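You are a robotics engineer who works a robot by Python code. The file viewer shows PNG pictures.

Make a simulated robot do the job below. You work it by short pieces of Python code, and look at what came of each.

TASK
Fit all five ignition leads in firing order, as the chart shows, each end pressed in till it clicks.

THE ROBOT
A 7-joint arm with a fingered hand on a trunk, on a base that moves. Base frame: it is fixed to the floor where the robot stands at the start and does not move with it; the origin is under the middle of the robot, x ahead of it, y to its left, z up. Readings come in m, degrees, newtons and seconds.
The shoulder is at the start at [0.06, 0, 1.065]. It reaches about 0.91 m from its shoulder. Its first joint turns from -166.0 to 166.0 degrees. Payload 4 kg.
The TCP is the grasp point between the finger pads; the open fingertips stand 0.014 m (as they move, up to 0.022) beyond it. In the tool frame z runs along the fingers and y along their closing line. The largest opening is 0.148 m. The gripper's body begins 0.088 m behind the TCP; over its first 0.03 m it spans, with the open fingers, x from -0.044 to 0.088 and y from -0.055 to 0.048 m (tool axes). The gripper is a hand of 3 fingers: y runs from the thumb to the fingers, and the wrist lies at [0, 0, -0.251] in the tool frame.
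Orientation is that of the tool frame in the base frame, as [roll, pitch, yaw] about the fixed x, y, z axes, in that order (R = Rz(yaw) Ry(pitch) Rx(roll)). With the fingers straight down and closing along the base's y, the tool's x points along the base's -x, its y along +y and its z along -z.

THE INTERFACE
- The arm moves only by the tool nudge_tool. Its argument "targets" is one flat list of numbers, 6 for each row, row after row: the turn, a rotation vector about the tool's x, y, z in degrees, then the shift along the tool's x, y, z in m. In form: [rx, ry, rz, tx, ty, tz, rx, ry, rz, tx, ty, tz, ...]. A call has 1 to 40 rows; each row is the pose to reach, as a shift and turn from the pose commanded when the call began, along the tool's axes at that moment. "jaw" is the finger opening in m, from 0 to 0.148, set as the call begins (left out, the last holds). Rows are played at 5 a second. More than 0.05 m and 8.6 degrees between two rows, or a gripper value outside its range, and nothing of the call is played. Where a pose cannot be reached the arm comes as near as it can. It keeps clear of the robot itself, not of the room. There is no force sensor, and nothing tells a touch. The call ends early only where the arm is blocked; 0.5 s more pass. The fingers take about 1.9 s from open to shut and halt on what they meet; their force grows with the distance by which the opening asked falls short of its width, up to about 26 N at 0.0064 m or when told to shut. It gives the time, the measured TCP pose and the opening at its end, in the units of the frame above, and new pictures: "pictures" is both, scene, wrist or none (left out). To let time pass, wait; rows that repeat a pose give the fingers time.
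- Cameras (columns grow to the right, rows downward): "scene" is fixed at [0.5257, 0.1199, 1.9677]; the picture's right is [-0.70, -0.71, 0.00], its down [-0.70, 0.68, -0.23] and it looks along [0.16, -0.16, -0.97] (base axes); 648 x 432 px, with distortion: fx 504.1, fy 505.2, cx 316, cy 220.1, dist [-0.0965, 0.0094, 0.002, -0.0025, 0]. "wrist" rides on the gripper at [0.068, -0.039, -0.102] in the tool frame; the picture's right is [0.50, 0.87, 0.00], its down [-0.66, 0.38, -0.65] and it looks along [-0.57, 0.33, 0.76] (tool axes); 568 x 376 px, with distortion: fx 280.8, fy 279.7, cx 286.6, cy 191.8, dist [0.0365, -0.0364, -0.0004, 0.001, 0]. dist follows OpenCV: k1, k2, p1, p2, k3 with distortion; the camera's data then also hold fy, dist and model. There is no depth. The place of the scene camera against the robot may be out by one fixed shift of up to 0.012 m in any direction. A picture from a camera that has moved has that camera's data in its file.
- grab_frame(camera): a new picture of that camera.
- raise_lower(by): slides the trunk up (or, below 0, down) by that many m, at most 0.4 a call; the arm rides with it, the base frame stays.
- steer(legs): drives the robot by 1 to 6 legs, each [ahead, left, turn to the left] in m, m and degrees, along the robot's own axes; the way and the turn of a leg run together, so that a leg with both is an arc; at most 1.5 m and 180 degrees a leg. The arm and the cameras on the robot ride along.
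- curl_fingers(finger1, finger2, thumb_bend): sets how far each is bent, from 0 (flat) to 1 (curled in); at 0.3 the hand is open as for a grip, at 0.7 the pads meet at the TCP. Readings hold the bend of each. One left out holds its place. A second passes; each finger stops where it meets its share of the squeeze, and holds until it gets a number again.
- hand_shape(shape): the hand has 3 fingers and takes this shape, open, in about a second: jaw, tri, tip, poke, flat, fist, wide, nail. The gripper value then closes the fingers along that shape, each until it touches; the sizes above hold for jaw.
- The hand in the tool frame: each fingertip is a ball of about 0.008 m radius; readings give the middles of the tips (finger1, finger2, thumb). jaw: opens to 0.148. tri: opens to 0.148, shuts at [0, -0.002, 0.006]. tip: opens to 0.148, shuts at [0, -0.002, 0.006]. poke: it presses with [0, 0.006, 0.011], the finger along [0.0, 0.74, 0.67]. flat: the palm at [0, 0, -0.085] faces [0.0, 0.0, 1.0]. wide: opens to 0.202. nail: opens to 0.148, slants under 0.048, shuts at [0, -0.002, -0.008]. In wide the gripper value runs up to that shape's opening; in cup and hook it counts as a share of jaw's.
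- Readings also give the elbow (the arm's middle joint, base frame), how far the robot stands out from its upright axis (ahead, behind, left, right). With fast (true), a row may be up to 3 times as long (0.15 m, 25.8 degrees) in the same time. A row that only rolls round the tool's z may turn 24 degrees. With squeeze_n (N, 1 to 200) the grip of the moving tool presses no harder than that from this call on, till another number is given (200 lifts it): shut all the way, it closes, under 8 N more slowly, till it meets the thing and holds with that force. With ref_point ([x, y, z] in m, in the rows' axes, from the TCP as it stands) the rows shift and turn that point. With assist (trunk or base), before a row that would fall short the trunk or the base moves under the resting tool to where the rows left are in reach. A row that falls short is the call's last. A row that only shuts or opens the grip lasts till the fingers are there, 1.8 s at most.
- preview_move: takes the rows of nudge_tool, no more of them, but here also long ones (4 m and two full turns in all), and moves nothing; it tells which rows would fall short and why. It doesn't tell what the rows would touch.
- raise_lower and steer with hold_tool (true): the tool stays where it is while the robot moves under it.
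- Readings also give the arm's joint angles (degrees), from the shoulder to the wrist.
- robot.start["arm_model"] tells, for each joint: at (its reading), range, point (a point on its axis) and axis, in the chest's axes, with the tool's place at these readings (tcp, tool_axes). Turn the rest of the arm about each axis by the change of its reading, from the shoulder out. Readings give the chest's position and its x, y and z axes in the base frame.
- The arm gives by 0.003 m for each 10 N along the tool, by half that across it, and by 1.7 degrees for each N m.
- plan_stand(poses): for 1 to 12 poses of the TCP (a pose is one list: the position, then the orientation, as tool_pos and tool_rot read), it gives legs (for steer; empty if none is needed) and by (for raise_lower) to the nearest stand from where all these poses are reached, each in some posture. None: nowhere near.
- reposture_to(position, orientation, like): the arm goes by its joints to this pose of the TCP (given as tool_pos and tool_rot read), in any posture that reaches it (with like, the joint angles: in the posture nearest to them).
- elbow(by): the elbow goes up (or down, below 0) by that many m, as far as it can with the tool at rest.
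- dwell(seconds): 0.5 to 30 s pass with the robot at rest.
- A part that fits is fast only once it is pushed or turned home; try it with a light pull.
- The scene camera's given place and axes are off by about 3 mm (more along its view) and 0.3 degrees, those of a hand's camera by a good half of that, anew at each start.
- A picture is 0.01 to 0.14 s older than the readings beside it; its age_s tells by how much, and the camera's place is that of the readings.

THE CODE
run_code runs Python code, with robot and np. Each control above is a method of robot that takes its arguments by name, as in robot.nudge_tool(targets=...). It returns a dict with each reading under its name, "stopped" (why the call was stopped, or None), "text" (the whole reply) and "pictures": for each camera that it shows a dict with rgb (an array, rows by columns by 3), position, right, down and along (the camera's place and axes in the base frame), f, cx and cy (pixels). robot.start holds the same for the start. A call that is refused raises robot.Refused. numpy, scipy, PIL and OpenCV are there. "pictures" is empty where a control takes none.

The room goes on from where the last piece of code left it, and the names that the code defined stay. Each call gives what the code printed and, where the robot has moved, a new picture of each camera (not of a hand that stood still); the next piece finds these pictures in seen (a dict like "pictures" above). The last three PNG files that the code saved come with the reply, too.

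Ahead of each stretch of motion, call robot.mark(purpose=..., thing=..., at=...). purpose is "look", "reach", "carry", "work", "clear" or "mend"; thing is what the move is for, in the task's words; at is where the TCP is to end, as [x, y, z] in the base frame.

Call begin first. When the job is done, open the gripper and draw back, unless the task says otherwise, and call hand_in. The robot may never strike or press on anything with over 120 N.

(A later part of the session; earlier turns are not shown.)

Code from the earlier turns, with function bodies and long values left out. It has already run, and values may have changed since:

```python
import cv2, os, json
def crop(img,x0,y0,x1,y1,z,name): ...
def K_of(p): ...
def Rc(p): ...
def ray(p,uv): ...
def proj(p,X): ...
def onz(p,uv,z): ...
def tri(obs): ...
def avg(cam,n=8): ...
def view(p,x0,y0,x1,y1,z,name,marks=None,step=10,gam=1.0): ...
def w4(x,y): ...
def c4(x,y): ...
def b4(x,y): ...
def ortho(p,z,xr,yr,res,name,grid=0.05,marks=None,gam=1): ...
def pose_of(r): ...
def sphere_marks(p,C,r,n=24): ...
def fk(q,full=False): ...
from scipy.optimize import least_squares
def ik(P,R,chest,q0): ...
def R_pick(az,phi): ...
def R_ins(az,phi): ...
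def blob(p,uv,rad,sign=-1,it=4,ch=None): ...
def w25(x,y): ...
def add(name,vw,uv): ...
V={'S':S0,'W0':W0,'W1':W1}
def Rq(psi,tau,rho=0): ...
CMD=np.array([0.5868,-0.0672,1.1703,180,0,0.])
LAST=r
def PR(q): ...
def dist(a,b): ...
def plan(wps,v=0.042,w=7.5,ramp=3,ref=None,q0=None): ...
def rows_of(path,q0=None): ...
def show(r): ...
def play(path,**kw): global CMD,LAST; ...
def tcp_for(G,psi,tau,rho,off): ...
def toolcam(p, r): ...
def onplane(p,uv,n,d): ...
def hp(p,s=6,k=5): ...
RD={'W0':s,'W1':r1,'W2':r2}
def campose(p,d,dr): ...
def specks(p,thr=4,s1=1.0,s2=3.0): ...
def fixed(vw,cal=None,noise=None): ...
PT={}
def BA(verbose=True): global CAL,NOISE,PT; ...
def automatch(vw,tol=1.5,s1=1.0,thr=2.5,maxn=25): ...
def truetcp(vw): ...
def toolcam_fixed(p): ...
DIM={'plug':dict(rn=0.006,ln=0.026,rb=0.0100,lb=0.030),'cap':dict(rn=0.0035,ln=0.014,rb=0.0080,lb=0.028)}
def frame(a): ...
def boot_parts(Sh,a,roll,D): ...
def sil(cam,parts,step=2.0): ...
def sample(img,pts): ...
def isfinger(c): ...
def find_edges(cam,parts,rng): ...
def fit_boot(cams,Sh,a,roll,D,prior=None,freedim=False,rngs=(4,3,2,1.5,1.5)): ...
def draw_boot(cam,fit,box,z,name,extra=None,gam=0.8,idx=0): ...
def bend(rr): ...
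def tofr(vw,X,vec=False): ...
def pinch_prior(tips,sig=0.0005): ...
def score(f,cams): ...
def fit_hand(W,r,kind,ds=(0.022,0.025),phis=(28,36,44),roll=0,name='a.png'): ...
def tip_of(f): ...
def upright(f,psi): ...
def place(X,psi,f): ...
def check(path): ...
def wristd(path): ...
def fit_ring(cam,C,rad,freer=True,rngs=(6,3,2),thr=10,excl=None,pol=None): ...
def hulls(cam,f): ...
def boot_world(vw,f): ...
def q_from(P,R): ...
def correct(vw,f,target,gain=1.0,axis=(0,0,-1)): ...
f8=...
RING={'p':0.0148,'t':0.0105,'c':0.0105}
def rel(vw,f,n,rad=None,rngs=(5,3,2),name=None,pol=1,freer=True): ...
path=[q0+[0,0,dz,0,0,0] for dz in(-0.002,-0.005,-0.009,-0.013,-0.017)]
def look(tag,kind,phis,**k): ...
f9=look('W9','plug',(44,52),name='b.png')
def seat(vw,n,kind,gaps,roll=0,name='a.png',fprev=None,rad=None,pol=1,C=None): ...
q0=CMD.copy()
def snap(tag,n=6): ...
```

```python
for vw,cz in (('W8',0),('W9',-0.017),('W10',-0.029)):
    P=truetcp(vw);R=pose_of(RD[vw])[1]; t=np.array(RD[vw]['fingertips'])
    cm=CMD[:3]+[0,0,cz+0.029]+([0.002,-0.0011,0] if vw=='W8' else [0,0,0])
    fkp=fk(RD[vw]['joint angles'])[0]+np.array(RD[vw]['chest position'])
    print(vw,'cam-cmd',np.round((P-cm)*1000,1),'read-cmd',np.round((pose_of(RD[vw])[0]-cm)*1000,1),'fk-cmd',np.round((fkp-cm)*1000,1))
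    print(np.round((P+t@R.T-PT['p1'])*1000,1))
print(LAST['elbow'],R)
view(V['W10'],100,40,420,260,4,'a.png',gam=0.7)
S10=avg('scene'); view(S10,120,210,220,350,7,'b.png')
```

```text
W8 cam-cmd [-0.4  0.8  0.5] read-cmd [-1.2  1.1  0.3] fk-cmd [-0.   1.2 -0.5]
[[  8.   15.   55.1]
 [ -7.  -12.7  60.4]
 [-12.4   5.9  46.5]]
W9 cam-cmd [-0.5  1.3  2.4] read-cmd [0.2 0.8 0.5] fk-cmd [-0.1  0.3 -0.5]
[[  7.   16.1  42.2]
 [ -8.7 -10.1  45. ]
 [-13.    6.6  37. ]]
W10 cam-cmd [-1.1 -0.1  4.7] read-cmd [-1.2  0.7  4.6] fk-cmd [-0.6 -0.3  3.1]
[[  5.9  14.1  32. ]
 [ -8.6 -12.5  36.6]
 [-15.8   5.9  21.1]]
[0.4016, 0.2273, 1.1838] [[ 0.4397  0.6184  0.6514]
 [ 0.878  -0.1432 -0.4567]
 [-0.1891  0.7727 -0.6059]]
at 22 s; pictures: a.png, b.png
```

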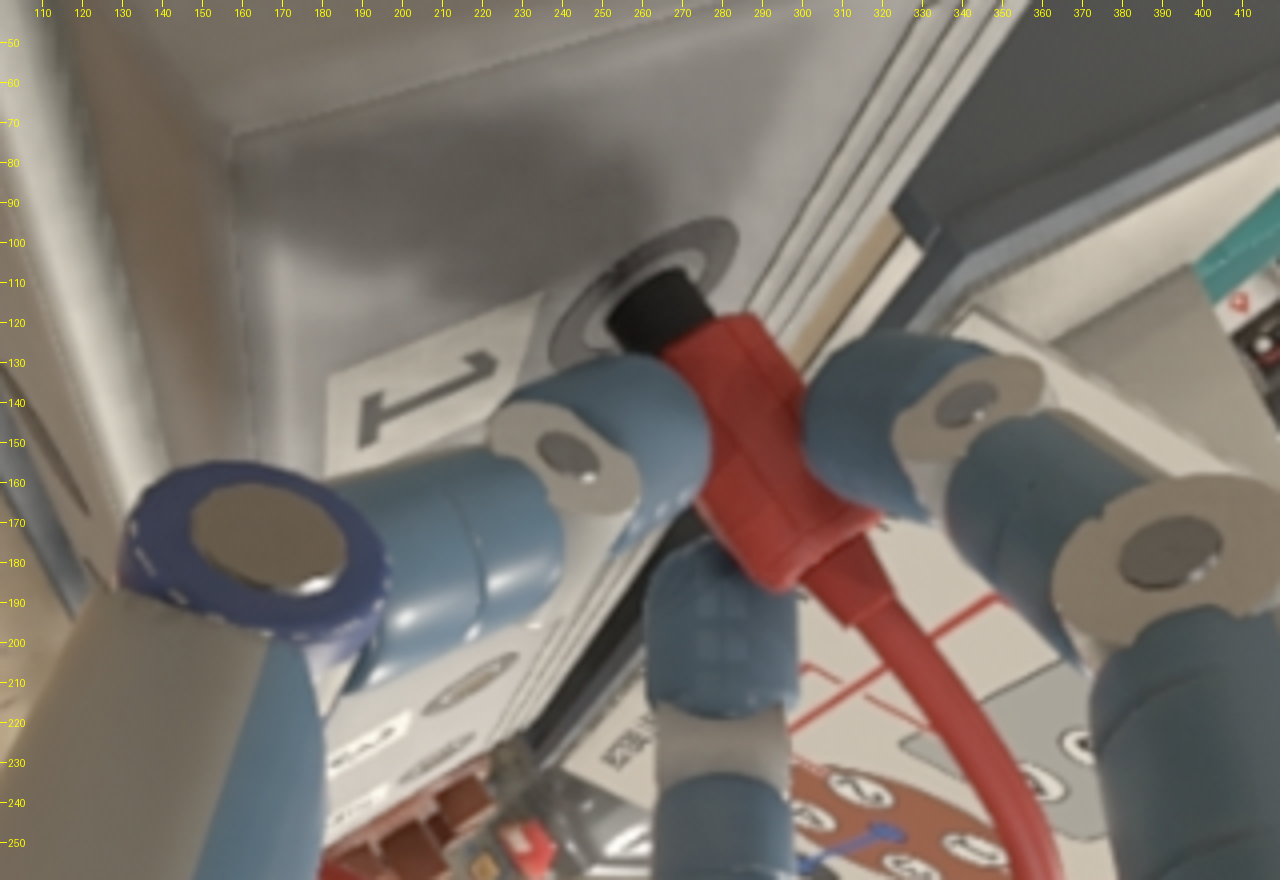

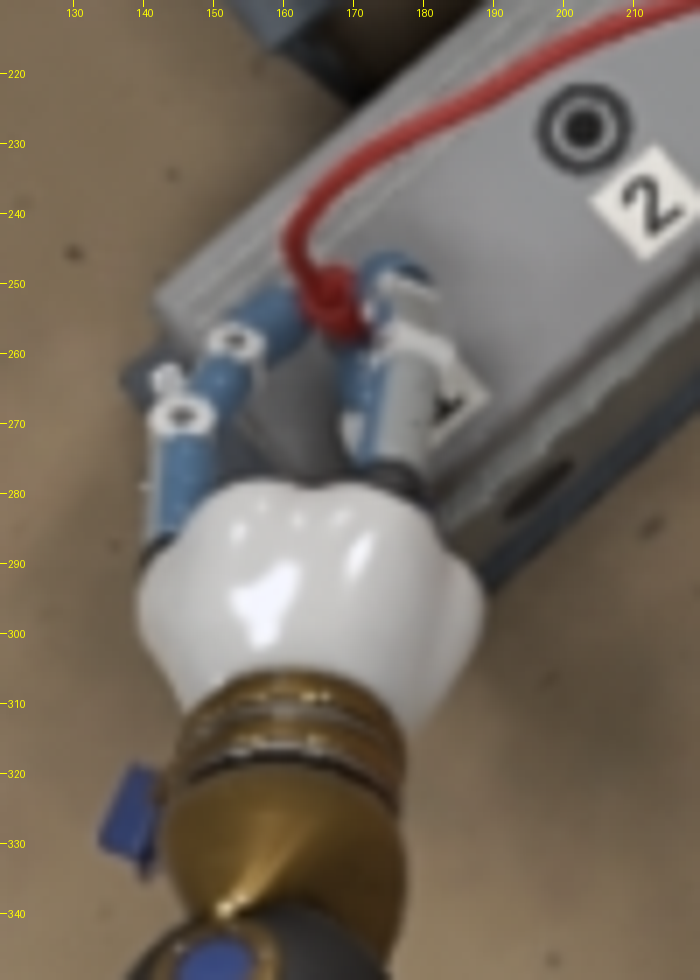

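```python
q0=CMD.copy()
r=play([q0+[0,0,dz,0,0,0] for dz in(-0.002,-0.004,-0.006)])
snap('W11')
o=seat('W11','p1','plug',(0.001,0.004,0.007,0.010),C=PT['p1']+(0,0,0) if False else None,fprev=f8)
print(np.round((truetcp('W11')-CMD[:3])*1000,1))
```

```text
t 23.3 stopped None pos [0.8507 0.2296 0.926 ] err mm [-1.6  1.8  5.5] rot err [-0.31 -0.42 -0.1 ] open 0.0105 bend [0.63, 0.61, 0.7] 
 tips [[0.0127, 0.0129, 0.0116], [-0.017, 0.0104, 0.0102], [0.0, -0.0089, 0.0066]] 
 q [-66.1, 65.1, -48.3, 68.2, -12.8, 46.0, 74.8] chest [0.1898, -0.0491, 1.0648]
gap mm 8.5 axis [-0.0471  0.0662 -0.9967] off [ 0.3 -0. ] score 44.9 pinch-mouth [ 0.9 -3.7 31.2] C-map [-2.2  3.7  0. ]
[-2.2  0.8  5.1]
at 23 s; pictures: scene, wrist, a.png
```

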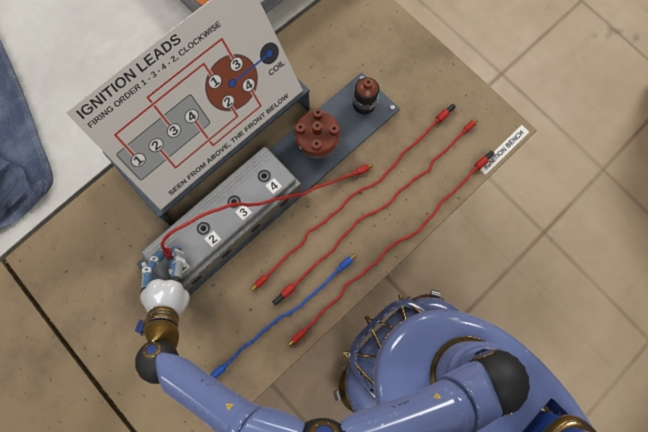

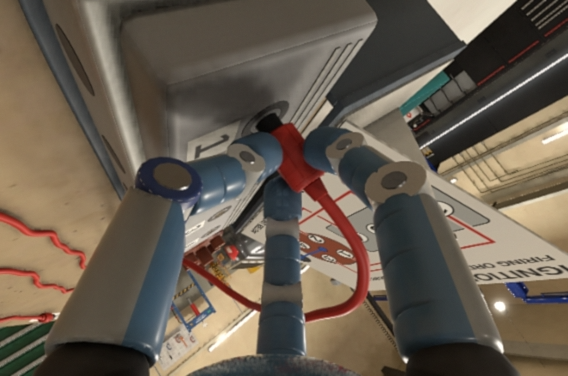

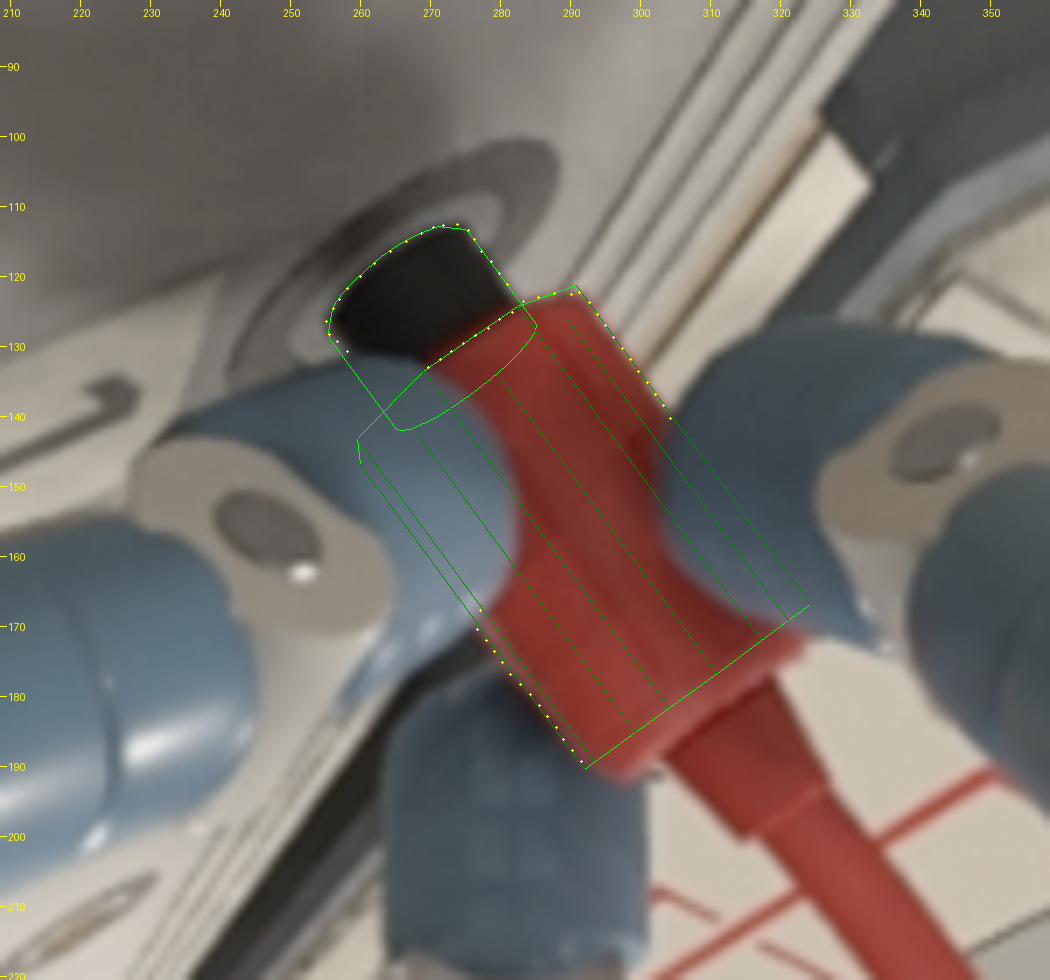

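```python
q0=CMD.copy()
r=play([q0+[-0.0035*k,0.0032*k,-0.001*k,0,0,0] for k in(0.35,0.7,1)])
snap('W12')
o=seat('W12','p1','plug',(0.001,0.004,0.007,0.010),fprev=f8)
print(np.round((truetcp('W12')-CMD[:3])*1000,1))
```

```text
t 24.2 stopped None pos [0.8473 0.2306 0.925 ] err mm [-1.5 -0.4  5.5] rot err [-0.27 -0.56 -0.18] open 0.0114 bend [0.62, 0.61, 0.7] 
 tips [[0.0134, 0.014, 0.011], [-0.0169, 0.0114, 0.0119], [0.0, -0.0089, 0.0066]] 
 q [-66.7, 65.1, -48.4, 68.6, -12.8, 46.0, 75.1] chest [0.1903, -0.0492, 1.0647]
gap mm 7.4 axis [-0.0415  0.0559 -0.9976] off [1.1 0.3] score 42.3 pinch-mouth [ 2.3 -4.3 28.2] C-map [-5.   5.4  2.6]
[-1.2 -1.3  5.3]
at 24 s; pictures: scene, wrist, a.png
```

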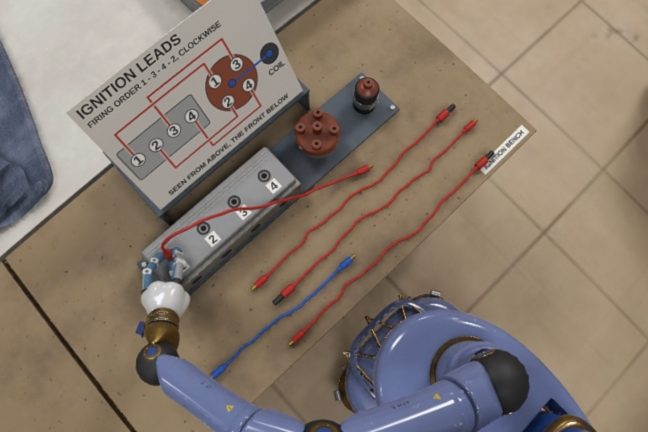

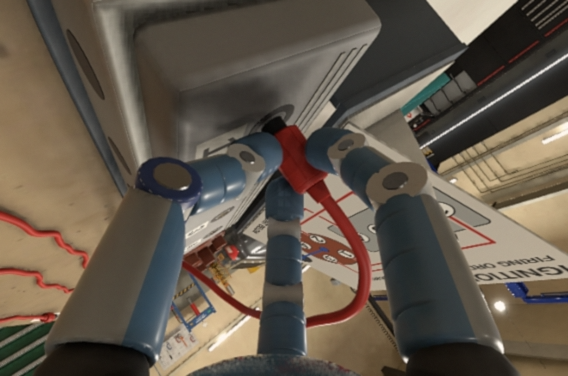

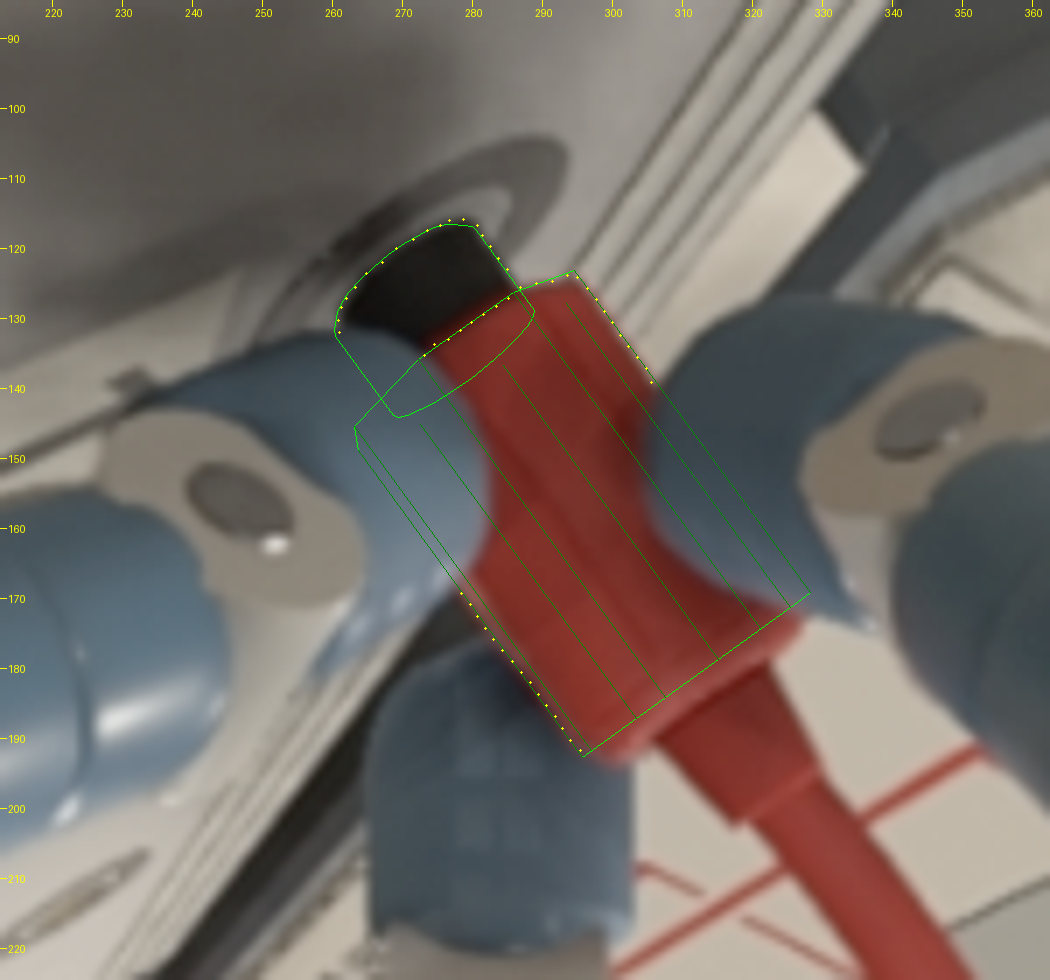

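```python
def fingermask(cam):
    g=cv2.GaussianBlur(cam['rgb'].astype(np.float32),(0,0),0.7)
    m=((g[...,2]>g[...,0]+2)&(g[...,1]>0.72*g[...,2]))|(g[...,0]>1.8*g[...,1])
    return cv2.dilate(m.astype(np.uint8),np.ones((5,5),np.uint8))>0
def fit_ring(cam,C,rad,freer=True,rngs=(6,3,2),thr=10,excl=None,pol=None,mask=None,sr=0.002):
    img=cam['rgb'].astype(np.float32); x=np.r_[C[:2],rad]; t=np.linspace(0,2*np.pi,90,endpoint=False); U=np.c_[np.cos(t),np.sin(t),0*t]
    pts=lambda x:np.r_[x[:2],C[2]]+x[2]*U
    for rng in rngs:
        uv=proj(cam,pts(x)); tg=np.roll(uv,-1,0)-np.roll(uv,1,0); n=np.c_[tg[:,1],-tg[:,0]]; n/=np.linalg.norm(n,axis=1)[:,None]
        n*=np.sign(((uv-uv.mean(0))*n).sum(1))[:,None]
        ss=np.arange(-rng-1,rng+1.01,0.25); I=[];Y=[]
        for i in range(len(t)):
            pr=sample(img,[uv[i]+np.outer(ss,n[i])])[0]; dg=pr[4:]-pr[:-4]
            g=np.linalg.norm(dg,axis=1) if pol is None else pol*dg.sum(1)/1.7
            sm=ss[2:-2]; m=(g*np.exp(-(sm/(1.5*rng))**2)).argmax()
            if m<2 or m>len(g)-3 or g[m]<thr: continue
            ww=np.clip(g[m-2:m+3]-0.7*g[m],0,None); y=uv[i]+n[i]*(ww*sm[m-2:m+3]).sum()/ww.sum()
            if excl is not None and any(cv2.pointPolygonTest(h,(float(y[0]),float(y[1])),True)>-2 for h in excl): continue
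            if mask is not None and mask[int(round(y[1])),int(round(y[0]))]: continue
            I.append(i);Y.append(y)
        Y=np.array(Y)
        def res(x):
            e=((proj(cam,pts(x))[I]-Y)*n[I]).sum(1)/0.4; return np.r_[e/(1+e**2)**.25,(x[2]-rad)/(sr if freer else 1e-6),(x[:2]-C[:2])/0.003]
        x=least_squares(res,x,x_scale=0.001).x
    return np.r_[x[:2],C[2]],x[2],Y
def wellC(vw,n):
    c=fixed(vw); C,rd,Y=fit_ring(c,PT[n],0.0148,freer=False,pol=1,rngs=(4,2.5,1.5),mask=fingermask(c),thr=8); return C
for vw in ('W9','W10','W11','W12'):
    o=seat(vw,'p1','plug',(0.005,0.008,0.010,0.018),C=wellC(vw,'p1'))
```

```text
gap mm 18.4 axis [-0.0204  0.0255 -0.9995] off [ 0.2 -0.1] score 61.9 pinch-mouth [-1.8  2.2 43.6] C-map [1.  0.8 0. ]
gap mm 9.7 axis [-0.034   0.0623 -0.9975] off [ 0.2 -0.2] score 42.3 pinch-mouth [-2.4  1.4 34.3] C-map [ 1.1 -0.6  0. ]
gap mm 8.5 axis [-0.0474  0.0676 -0.9966] off [ 0.3 -0.1] score 44.7 pinch-mouth [ 0.8 -3.7 31.2] C-map [-2.2  3.7  0. ]
gap mm 7.8 axis [-0.0227  0.0716 -0.9972] off [ 0.1 -0.3] score 39.8 pinch-mouth [-3.1  0.9 30.8] C-map [0.4 0.2 0. ]
at 24 s; pictures: a.png
```

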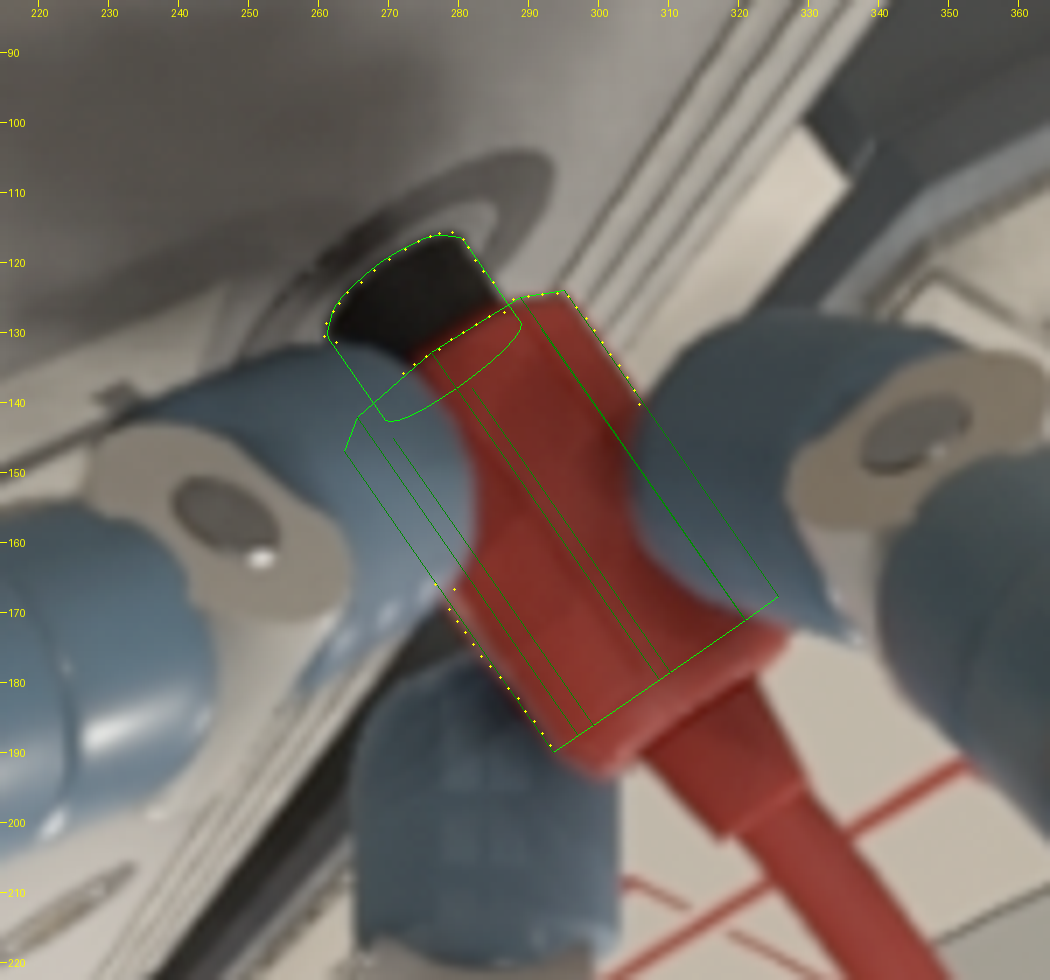

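```python
q0=CMD.copy()
r=play([q0+[0.004*k,-0.003*k,0.0105*k,0,0,0] for k in(0.3,0.7,1)])
snap('W13')
o=seat('W13','p1','plug',(0.005,0.008,0.010,0.014),C=wellC('W13','p1'))
print(np.round((truetcp('W13')-CMD[:3])*1000,1))
```

```text
t 25.5 stopped None pos [0.8529 0.2286 0.9288] err mm [ 0.1  0.6 -1.2] rot err [-0.   -0.03 -0.09] open 0.0088 bend [0.63, 0.63, 0.7] 
 tips [[0.015, 0.0093, 0.0115], [-0.0162, 0.0065, 0.0112], [-0.0001, -0.0097, 0.0068]] 
 q [-65.8, 64.3, -48.0, 68.1, -12.7, 46.5, 73.9] chest [0.1917, -0.0487, 1.0642]
gap mm 8.2 axis [-0.0266  0.057  -0.998 ] off [ 0.2 -0.1] score 47.9 pinch-mouth [-1.6  1.  32.8] C-map [ 1.1 -0.3  0. ]
[-0.5 -0.5  0.8]
at 26 s; pictures: scene, wrist, a.png
```

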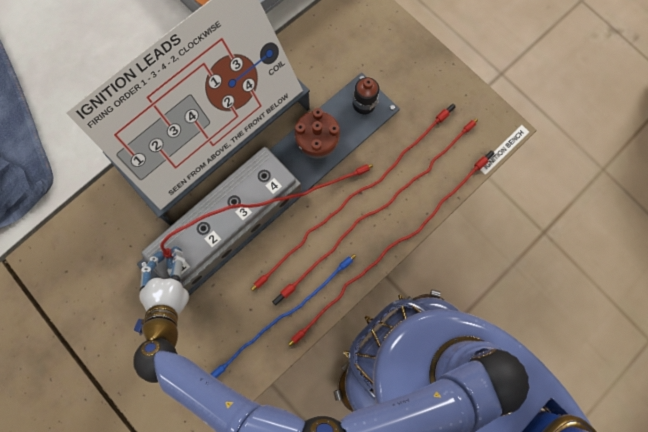

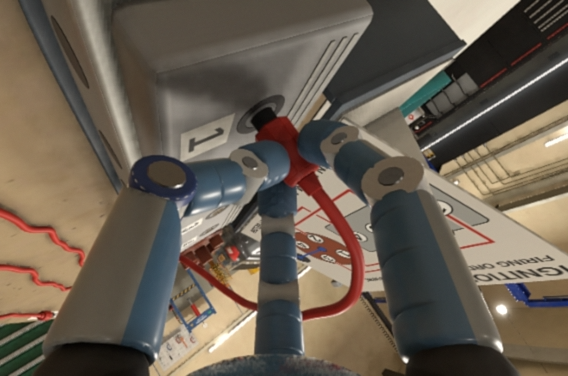

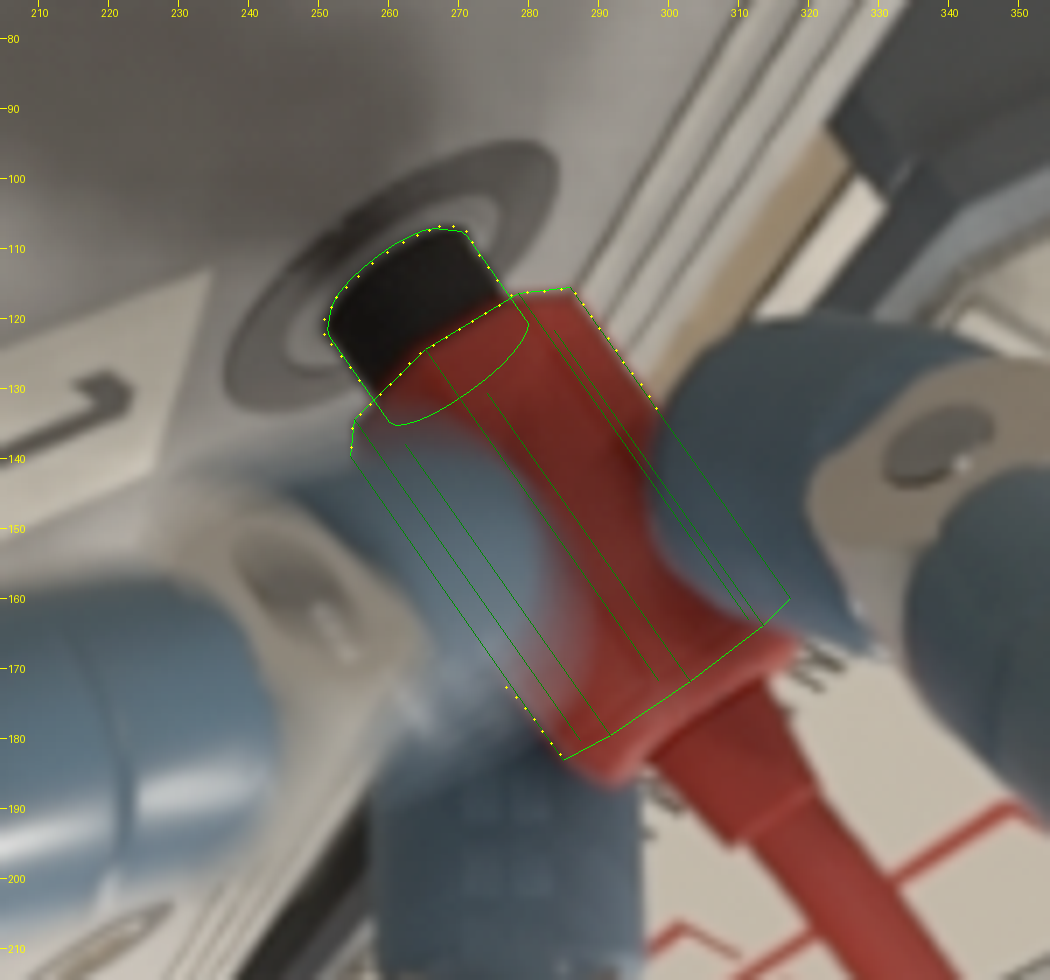

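```python
q0=CMD.copy()
robot.mark(purpose='work',thing='light pull on the boot in plug 1',at=list(CMD[:3]+[0,0,0.005]))
r=play([q0+[0,0,0.005*k,0,0,0] for k in(0.5,1)])
snap('W14',3)
o=seat('W14','p1','plug',(0.005,0.008,0.010,0.014),C=wellC('W14','p1'))
print(np.round((truetcp('W14')-CMD[:3])*1000,1))
```

```text
t 26.8 stopped None pos [0.8531 0.2277 0.9337] err mm [ 0.3 -0.3 -1.3] rot err [-0.01  0.19 -0.23] open 0.0125 bend [0.63, 0.64, 0.69] 
 tips [[0.0166, 0.0064, 0.0117], [-0.0152, 0.0041, 0.0097], [0.0001, -0.016, 0.0109]] 
 q [-65.6, 63.9, -47.9, 67.8, -12.7, 46.9, 73.4] chest [0.1922, -0.0486, 1.0642]
gap mm 280.6 axis [-0.0357  0.0849 -0.9957] off [ 0.1 -0.1] score 56.1 pinch-mouth [-2.4  2.5 34. ] C-map [0.3 0.4 0. ]
[-0.6 -0.1 -1. ]
at 27 s; pictures: scene, wrist, a.png
```

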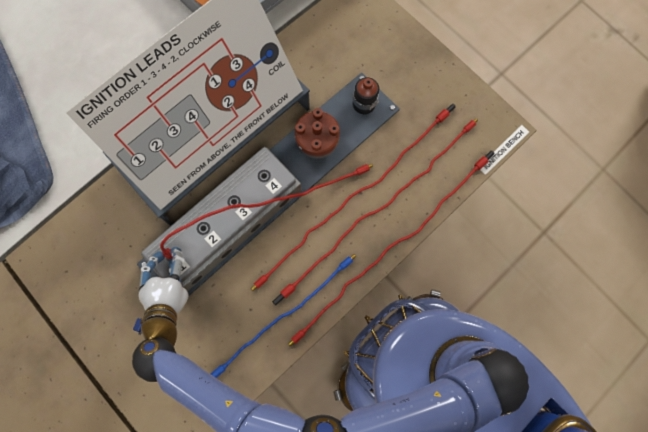

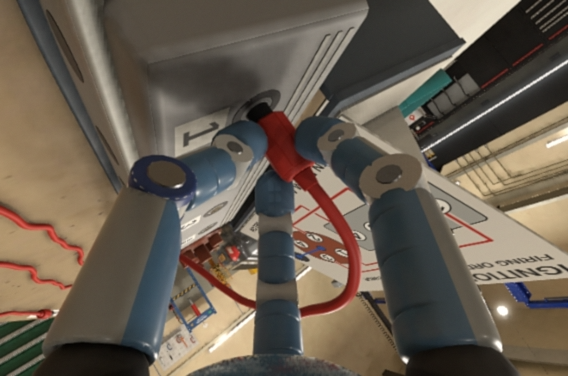

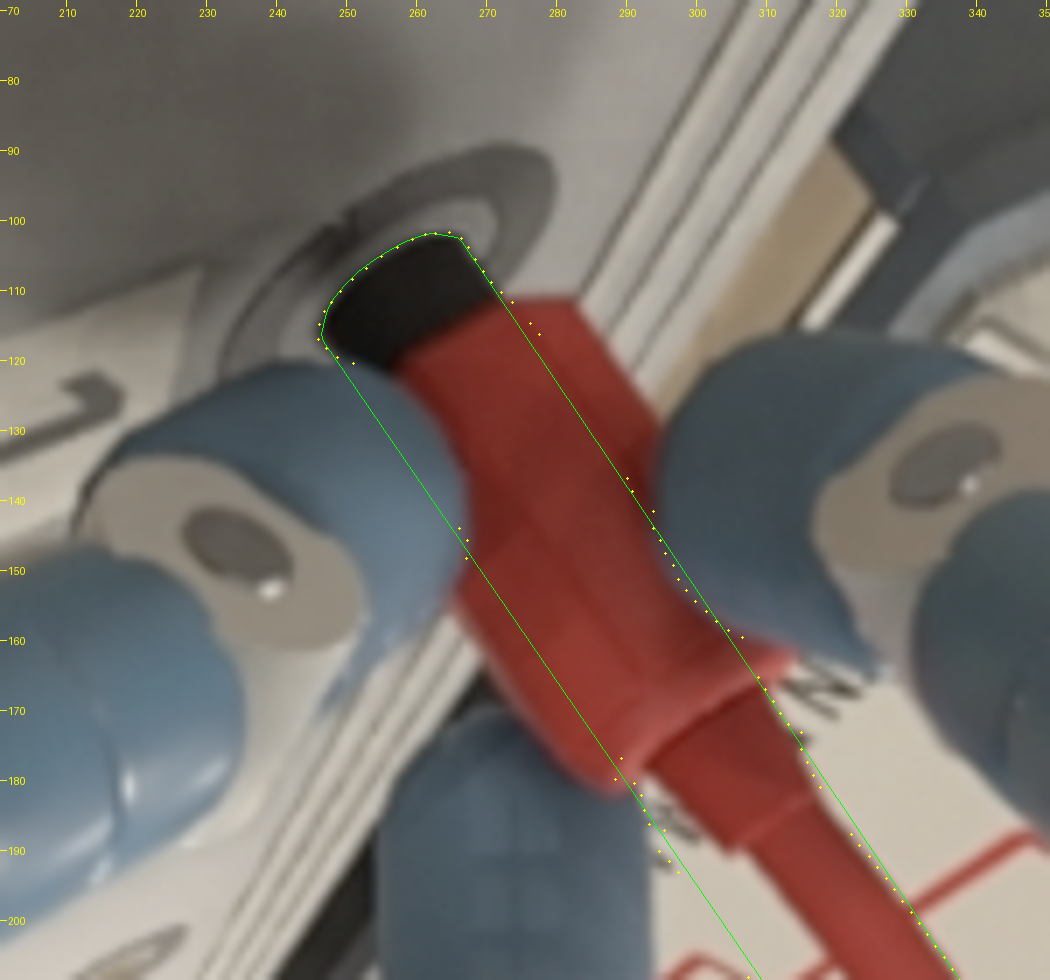

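```python
import inspect
def seat(vw,n,kind,gaps,roll=0,name='a.png',C=None,psi=None,quiet=False):
    c=fixed(vw)
    if C is None: C=wellC(vw,n)
    best=None; D0=DIM[kind]; R=pose_of(RD[vw])[1]
    a,e1,e2=frame(np.array([0,0,-1.])); xr=R[:,0] if psi is None else np.array([np.cos(np.radians(psi)),np.sin(np.radians(psi)),0]); roll0=np.degrees(np.arctan2(xr@e2,xr@e1))+roll
    def un(x):
        aa=np.array([x[1]*30,x[2]*30,-1.]);aa/=np.linalg.norm(aa); D=dict(D0); D['ln']=max(x[0],0.0012)+0.0007
        return C+[x[4],x[5],0]-aa*x[0],aa,x[3]*1000,D
    for g in gaps:
        x=np.array([g,0,0,roll0/1000,0,0.]); x00=x.copy()
        try:
            for rng in (4,3,2,1.5):
                E=find_edges(c,boot_parts(*un(x)),rng)
                def res(x):
                    uv=[proj(c,p) for p in boot_parts(*un(x))]
                    e=np.array([np.sqrt(w)*(uv[k][i]*(1-t)+uv[k][j]*t-y)@nn for k,i,j,t,nn,y,w in E])/0.5
                    return np.r_[e/(1+e**2)**.25,(x[0]-g)/0.004,x[1:3]/0.002,(x[3]-x00[3])/0.01,x[4:]/0.0004]
                x=least_squares(res,x,x_scale=0.001).x
        except Exception as ex: continue
        f=(*un(x),[E]); sc=score(f,[c])
        if best is None or sc>best[0]: best=(sc,x,f)
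    sc,x,f=best
    t=np.array(RD[vw]['fingertips']); Pw=truetcp(vw); M=Pw+R@((t[0]+t[1])/2)
    print(vw,'gap mm',round(x[0]*1000,1),'axis',f[1],'off',np.round(x[4:]*1000,1),'score',round(sc,1),'pinch-mouth',np.round((M-C)*1000,1),'C-map',np.round((C-PT[n])*1000,1),'lag',np.round((Pw-CMD[:3])*1000,1))
    u=proj(c,C).astype(int)
    if name: draw_boot(c,f,(u[0]-55,max(u[1]-40,0),u[0]+95,u[1]+100),7,name,gam=0.7)
    return x[0],f,C
o=seat('W14','p1','plug',(0.005,0.008,0.011),name=None)
BIAS=np.array([-0.0010,0.0003,0.0003])
Gp=PT['p1']+[0.0008,-0.0018,0.0082+0.020]
REFP=np.array([0,0.001,0.006])
g=tcp_for(Gp-BIAS,58,-24,0,REFP)
path=[CMD.copy()]+list(plan([g],ref=REFP,v=0.01,w=6,ramp=2)); pv=check(path); print(wristd(path),g)
if 'every row' in pv['text']:
    robot.mark(purpose='work',thing='press the boot home in plug 1',at=list(g[:3]))
    r=play(path,jaw=0.032)
    snap('W15'); o=seat('W15','p1','plug',(0.005,0.008,0.011),psi=63.6)
```

```text
W14 gap mm 8.3 axis [-0.0228  0.0483 -0.9986] off [ 0.3 -0.2] score 43.9 pinch-mouth [-2.4  2.5 34. ] C-map [0.3 0.4 0. ] lag [-0.6 -0.1 -1. ]
8 every row is in reach
[0.589 0.592 0.599 0.605 0.611 0.617 0.622 0.625] [  0.8638   0.2197   0.9302  58.     -24.       0.    ]
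t 29.7 stopped None pos [0.8635 0.2194 0.9299] err mm [-0.3 -0.3 -0.3] rot err [-0.05 -0.08  0.2 ] open 0.0321 bend [0.61, 0.61, 0.61] 
 tips [[0.0209, 0.0121, 0.0061], [-0.0209, 0.012, 0.0064], [-0.0001, -0.0238, 0.0062]] 
 q [-44.4, 58.4, -30.3, 52.8, 4.9, 60.7, 60.0] chest [0.192, -0.0489, 1.0643]
W15 gap mm 11.3 axis [ 0.0059 -0.0035 -1.    ] off [-0.2  0.4] score 63.9 pinch-mouth [ 8.5 -7.1 32.7] C-map [ 1.3 -0.8  0. ] lag [-0.7 -0.5  0.5]
at 30 s; pictures: scene, wrist, a.png
```

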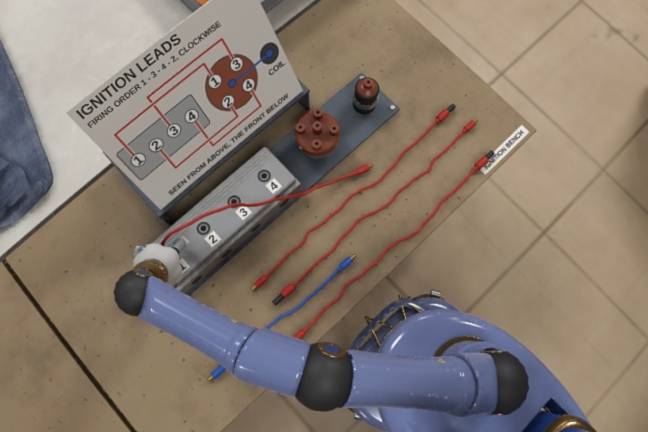

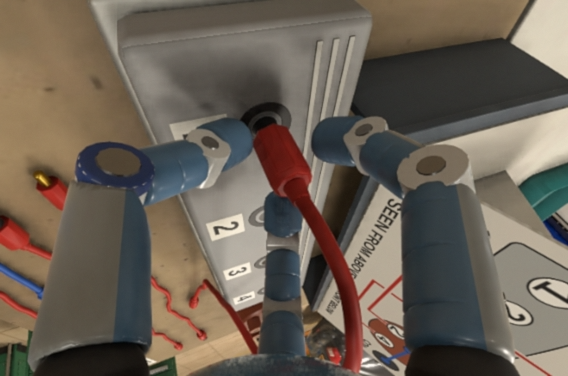

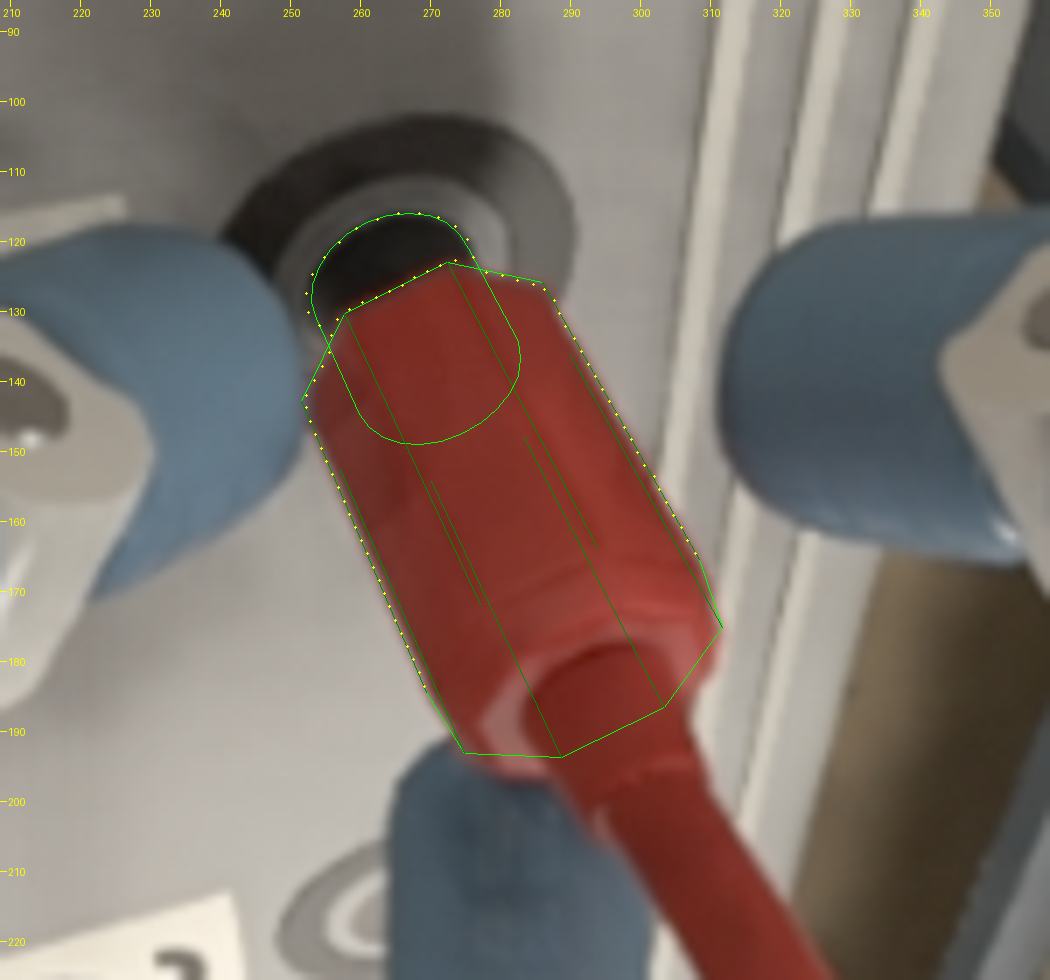

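```python
q0=CMD.copy(); q0[:3]+=[0.0005,0,0.0035]
r=play([q0,q0,q0],jaw=0.0)
snap('W16',3); o=seat('W16','p1','plug',(0.008,0.011),psi=63.6,name='b.png')
q0=CMD.copy()
r=play([q0+[0,0,-d,0,0,0] for d in(0.003,0.007,0.011,0.014)])
snap('W17',3); o=seat('W17','p1','plug',(0.001,0.004,0.008),psi=63.6)
```

```text
t 31.4 stopped None pos [0.8636 0.2209 0.9329] err mm [-0.7  1.2 -0.8] rot err [0.07 0.31 0.3 ] open 0.0191 bend [0.67, 0.67, 0.64] 
 tips [[0.0136, 0.0083, 0.0054], [-0.0128, 0.0076, 0.0052], [0.0007, -0.0163, 0.0055]] 
 q [-43.9, 58.4, -30.0, 51.9, 5.1, 61.5, 59.5] chest [0.1918, -0.0485, 1.0642]
W16 gap mm 10.3 axis [ 0.0134  0.0969 -0.9952] off [-0.1  0.8] score 35.8 pinch-mouth [ 6.5 -5.7 33.5] C-map [-1.3  1.7  0. ] lag [-2.5  0.9 -1.3]
t 33.0 stopped None pos [0.8636 0.2198 0.9266] err mm [-0.7  0.1  6.9] rot err [ 0.17 -0.11  0.3 ] open 0.0201 bend [0.67, 0.67, 0.64] 
 tips [[0.0136, 0.0083, 0.0054], [-0.0119, 0.0093, 0.005], [-0.0004, -0.0156, 0.0043]] 
 q [-44.3, 58.7, -30.0, 52.9, 5.0, 60.1, 60.0] chest [0.1896, -0.0496, 1.0637]
W17 gap mm 0.3 axis [ 0.0126 -0.01   -0.9999] off [-0.1 -0.1] score 27.4 pinch-mouth [ 6.5 -5.1 28. ] C-map [ 1.5 -0.   0. ] lag [-0.6 -0.2  6.7]
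at 33 s; pictures: scene, wrist, b.png, a.png
```

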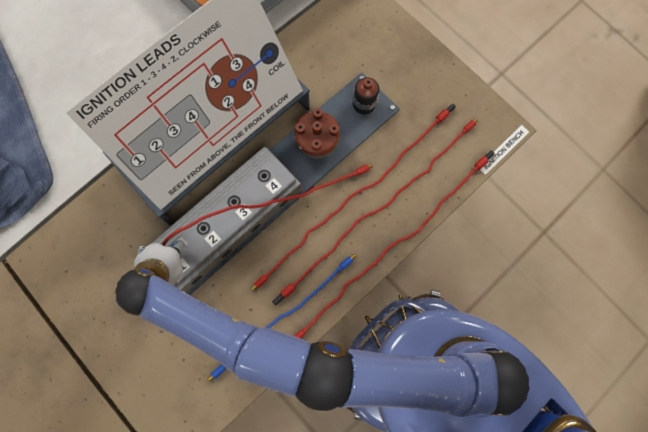

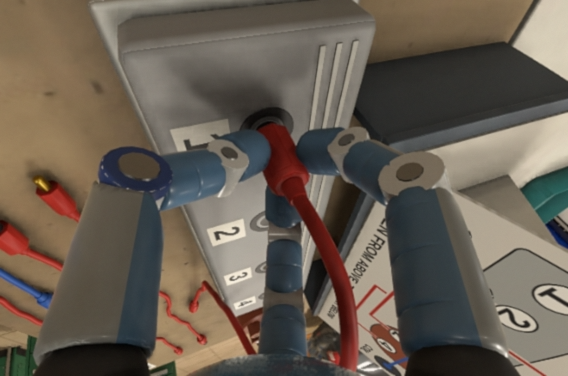

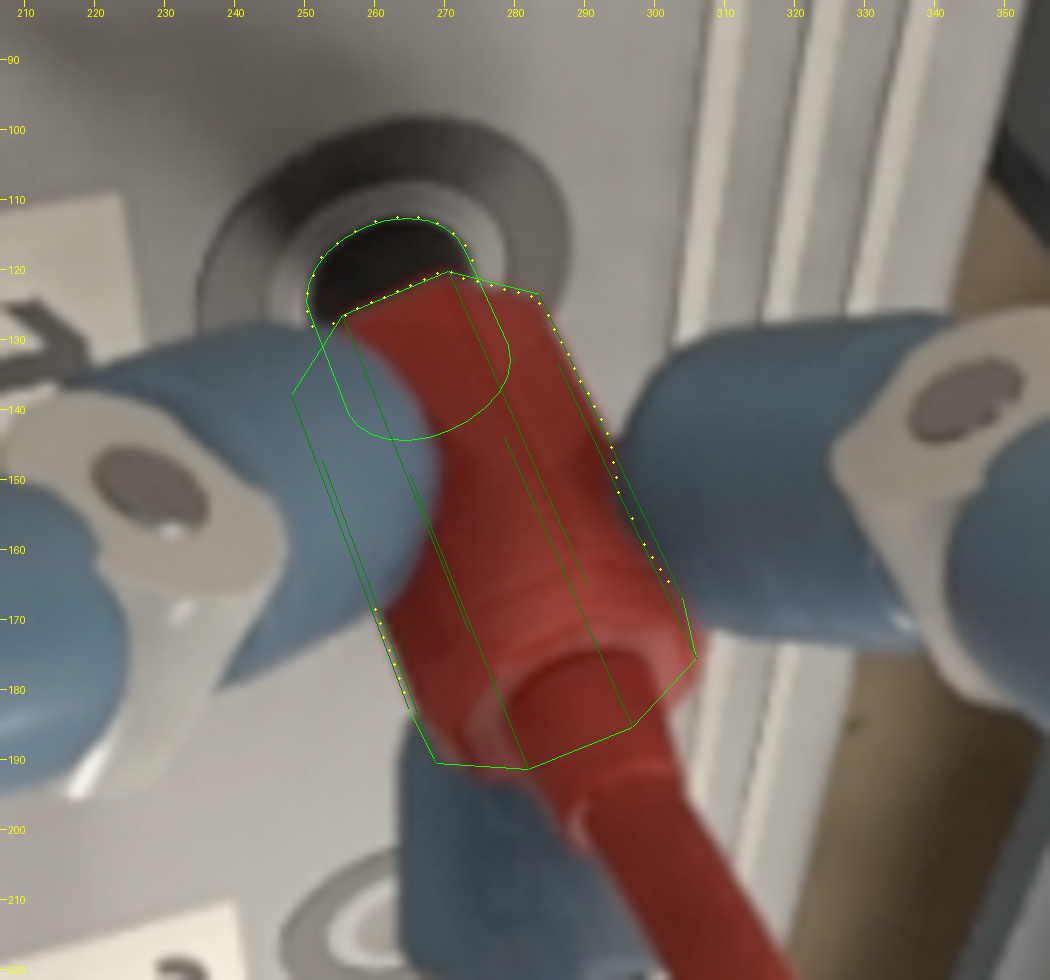

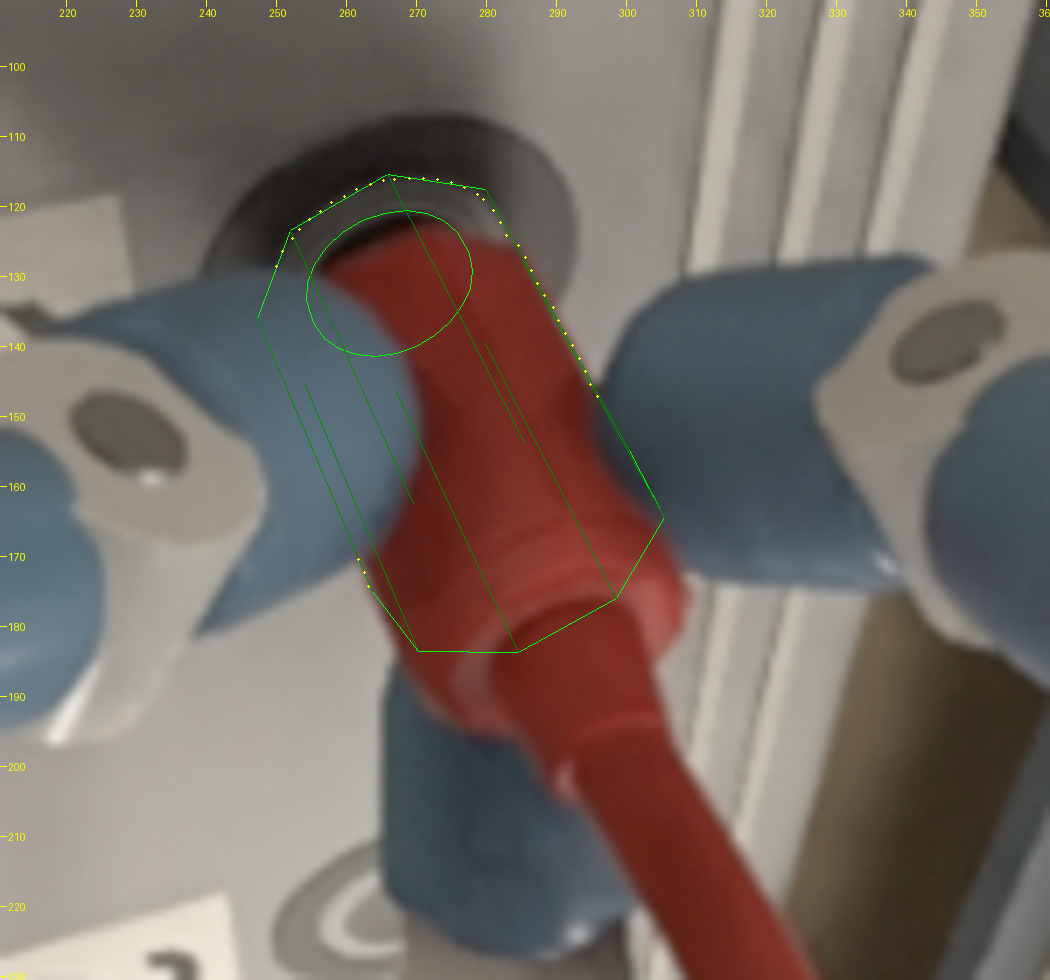

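```python
q0=CMD.copy()
r=play([q0+[0,0,-d,0,0,0] for d in(0.003,0.006)])
snap('W18',3); C=wellC('W18','p1'); print(C-PT['p1'],truetcp('W18')-CMD[:3])
view(V['W18'],215,85,365,225,7,'a.png',gam=0.7)
```

```text
t 33.8 stopped None pos [0.8631 0.2213 0.9199] err mm [-1.2  1.6  6.2] rot err [ 0.17 -0.11  0.3 ] open 0.0201 bend [0.67, 0.67, 0.64] 
 tips [[0.0136, 0.0083, 0.0054], [-0.0119, 0.0093, 0.005], [-0.0004, -0.0156, 0.0043]] 
 q [-44.2, 59.1, -29.9, 53.3, 5.0, 59.3, 60.1] chest [0.1893, -0.0496, 1.0637]
[0.0004 0.0005 0.    ] [-0.0017  0.0012  0.0073]
at 34 s; pictures: scene, wrist, a.png
```

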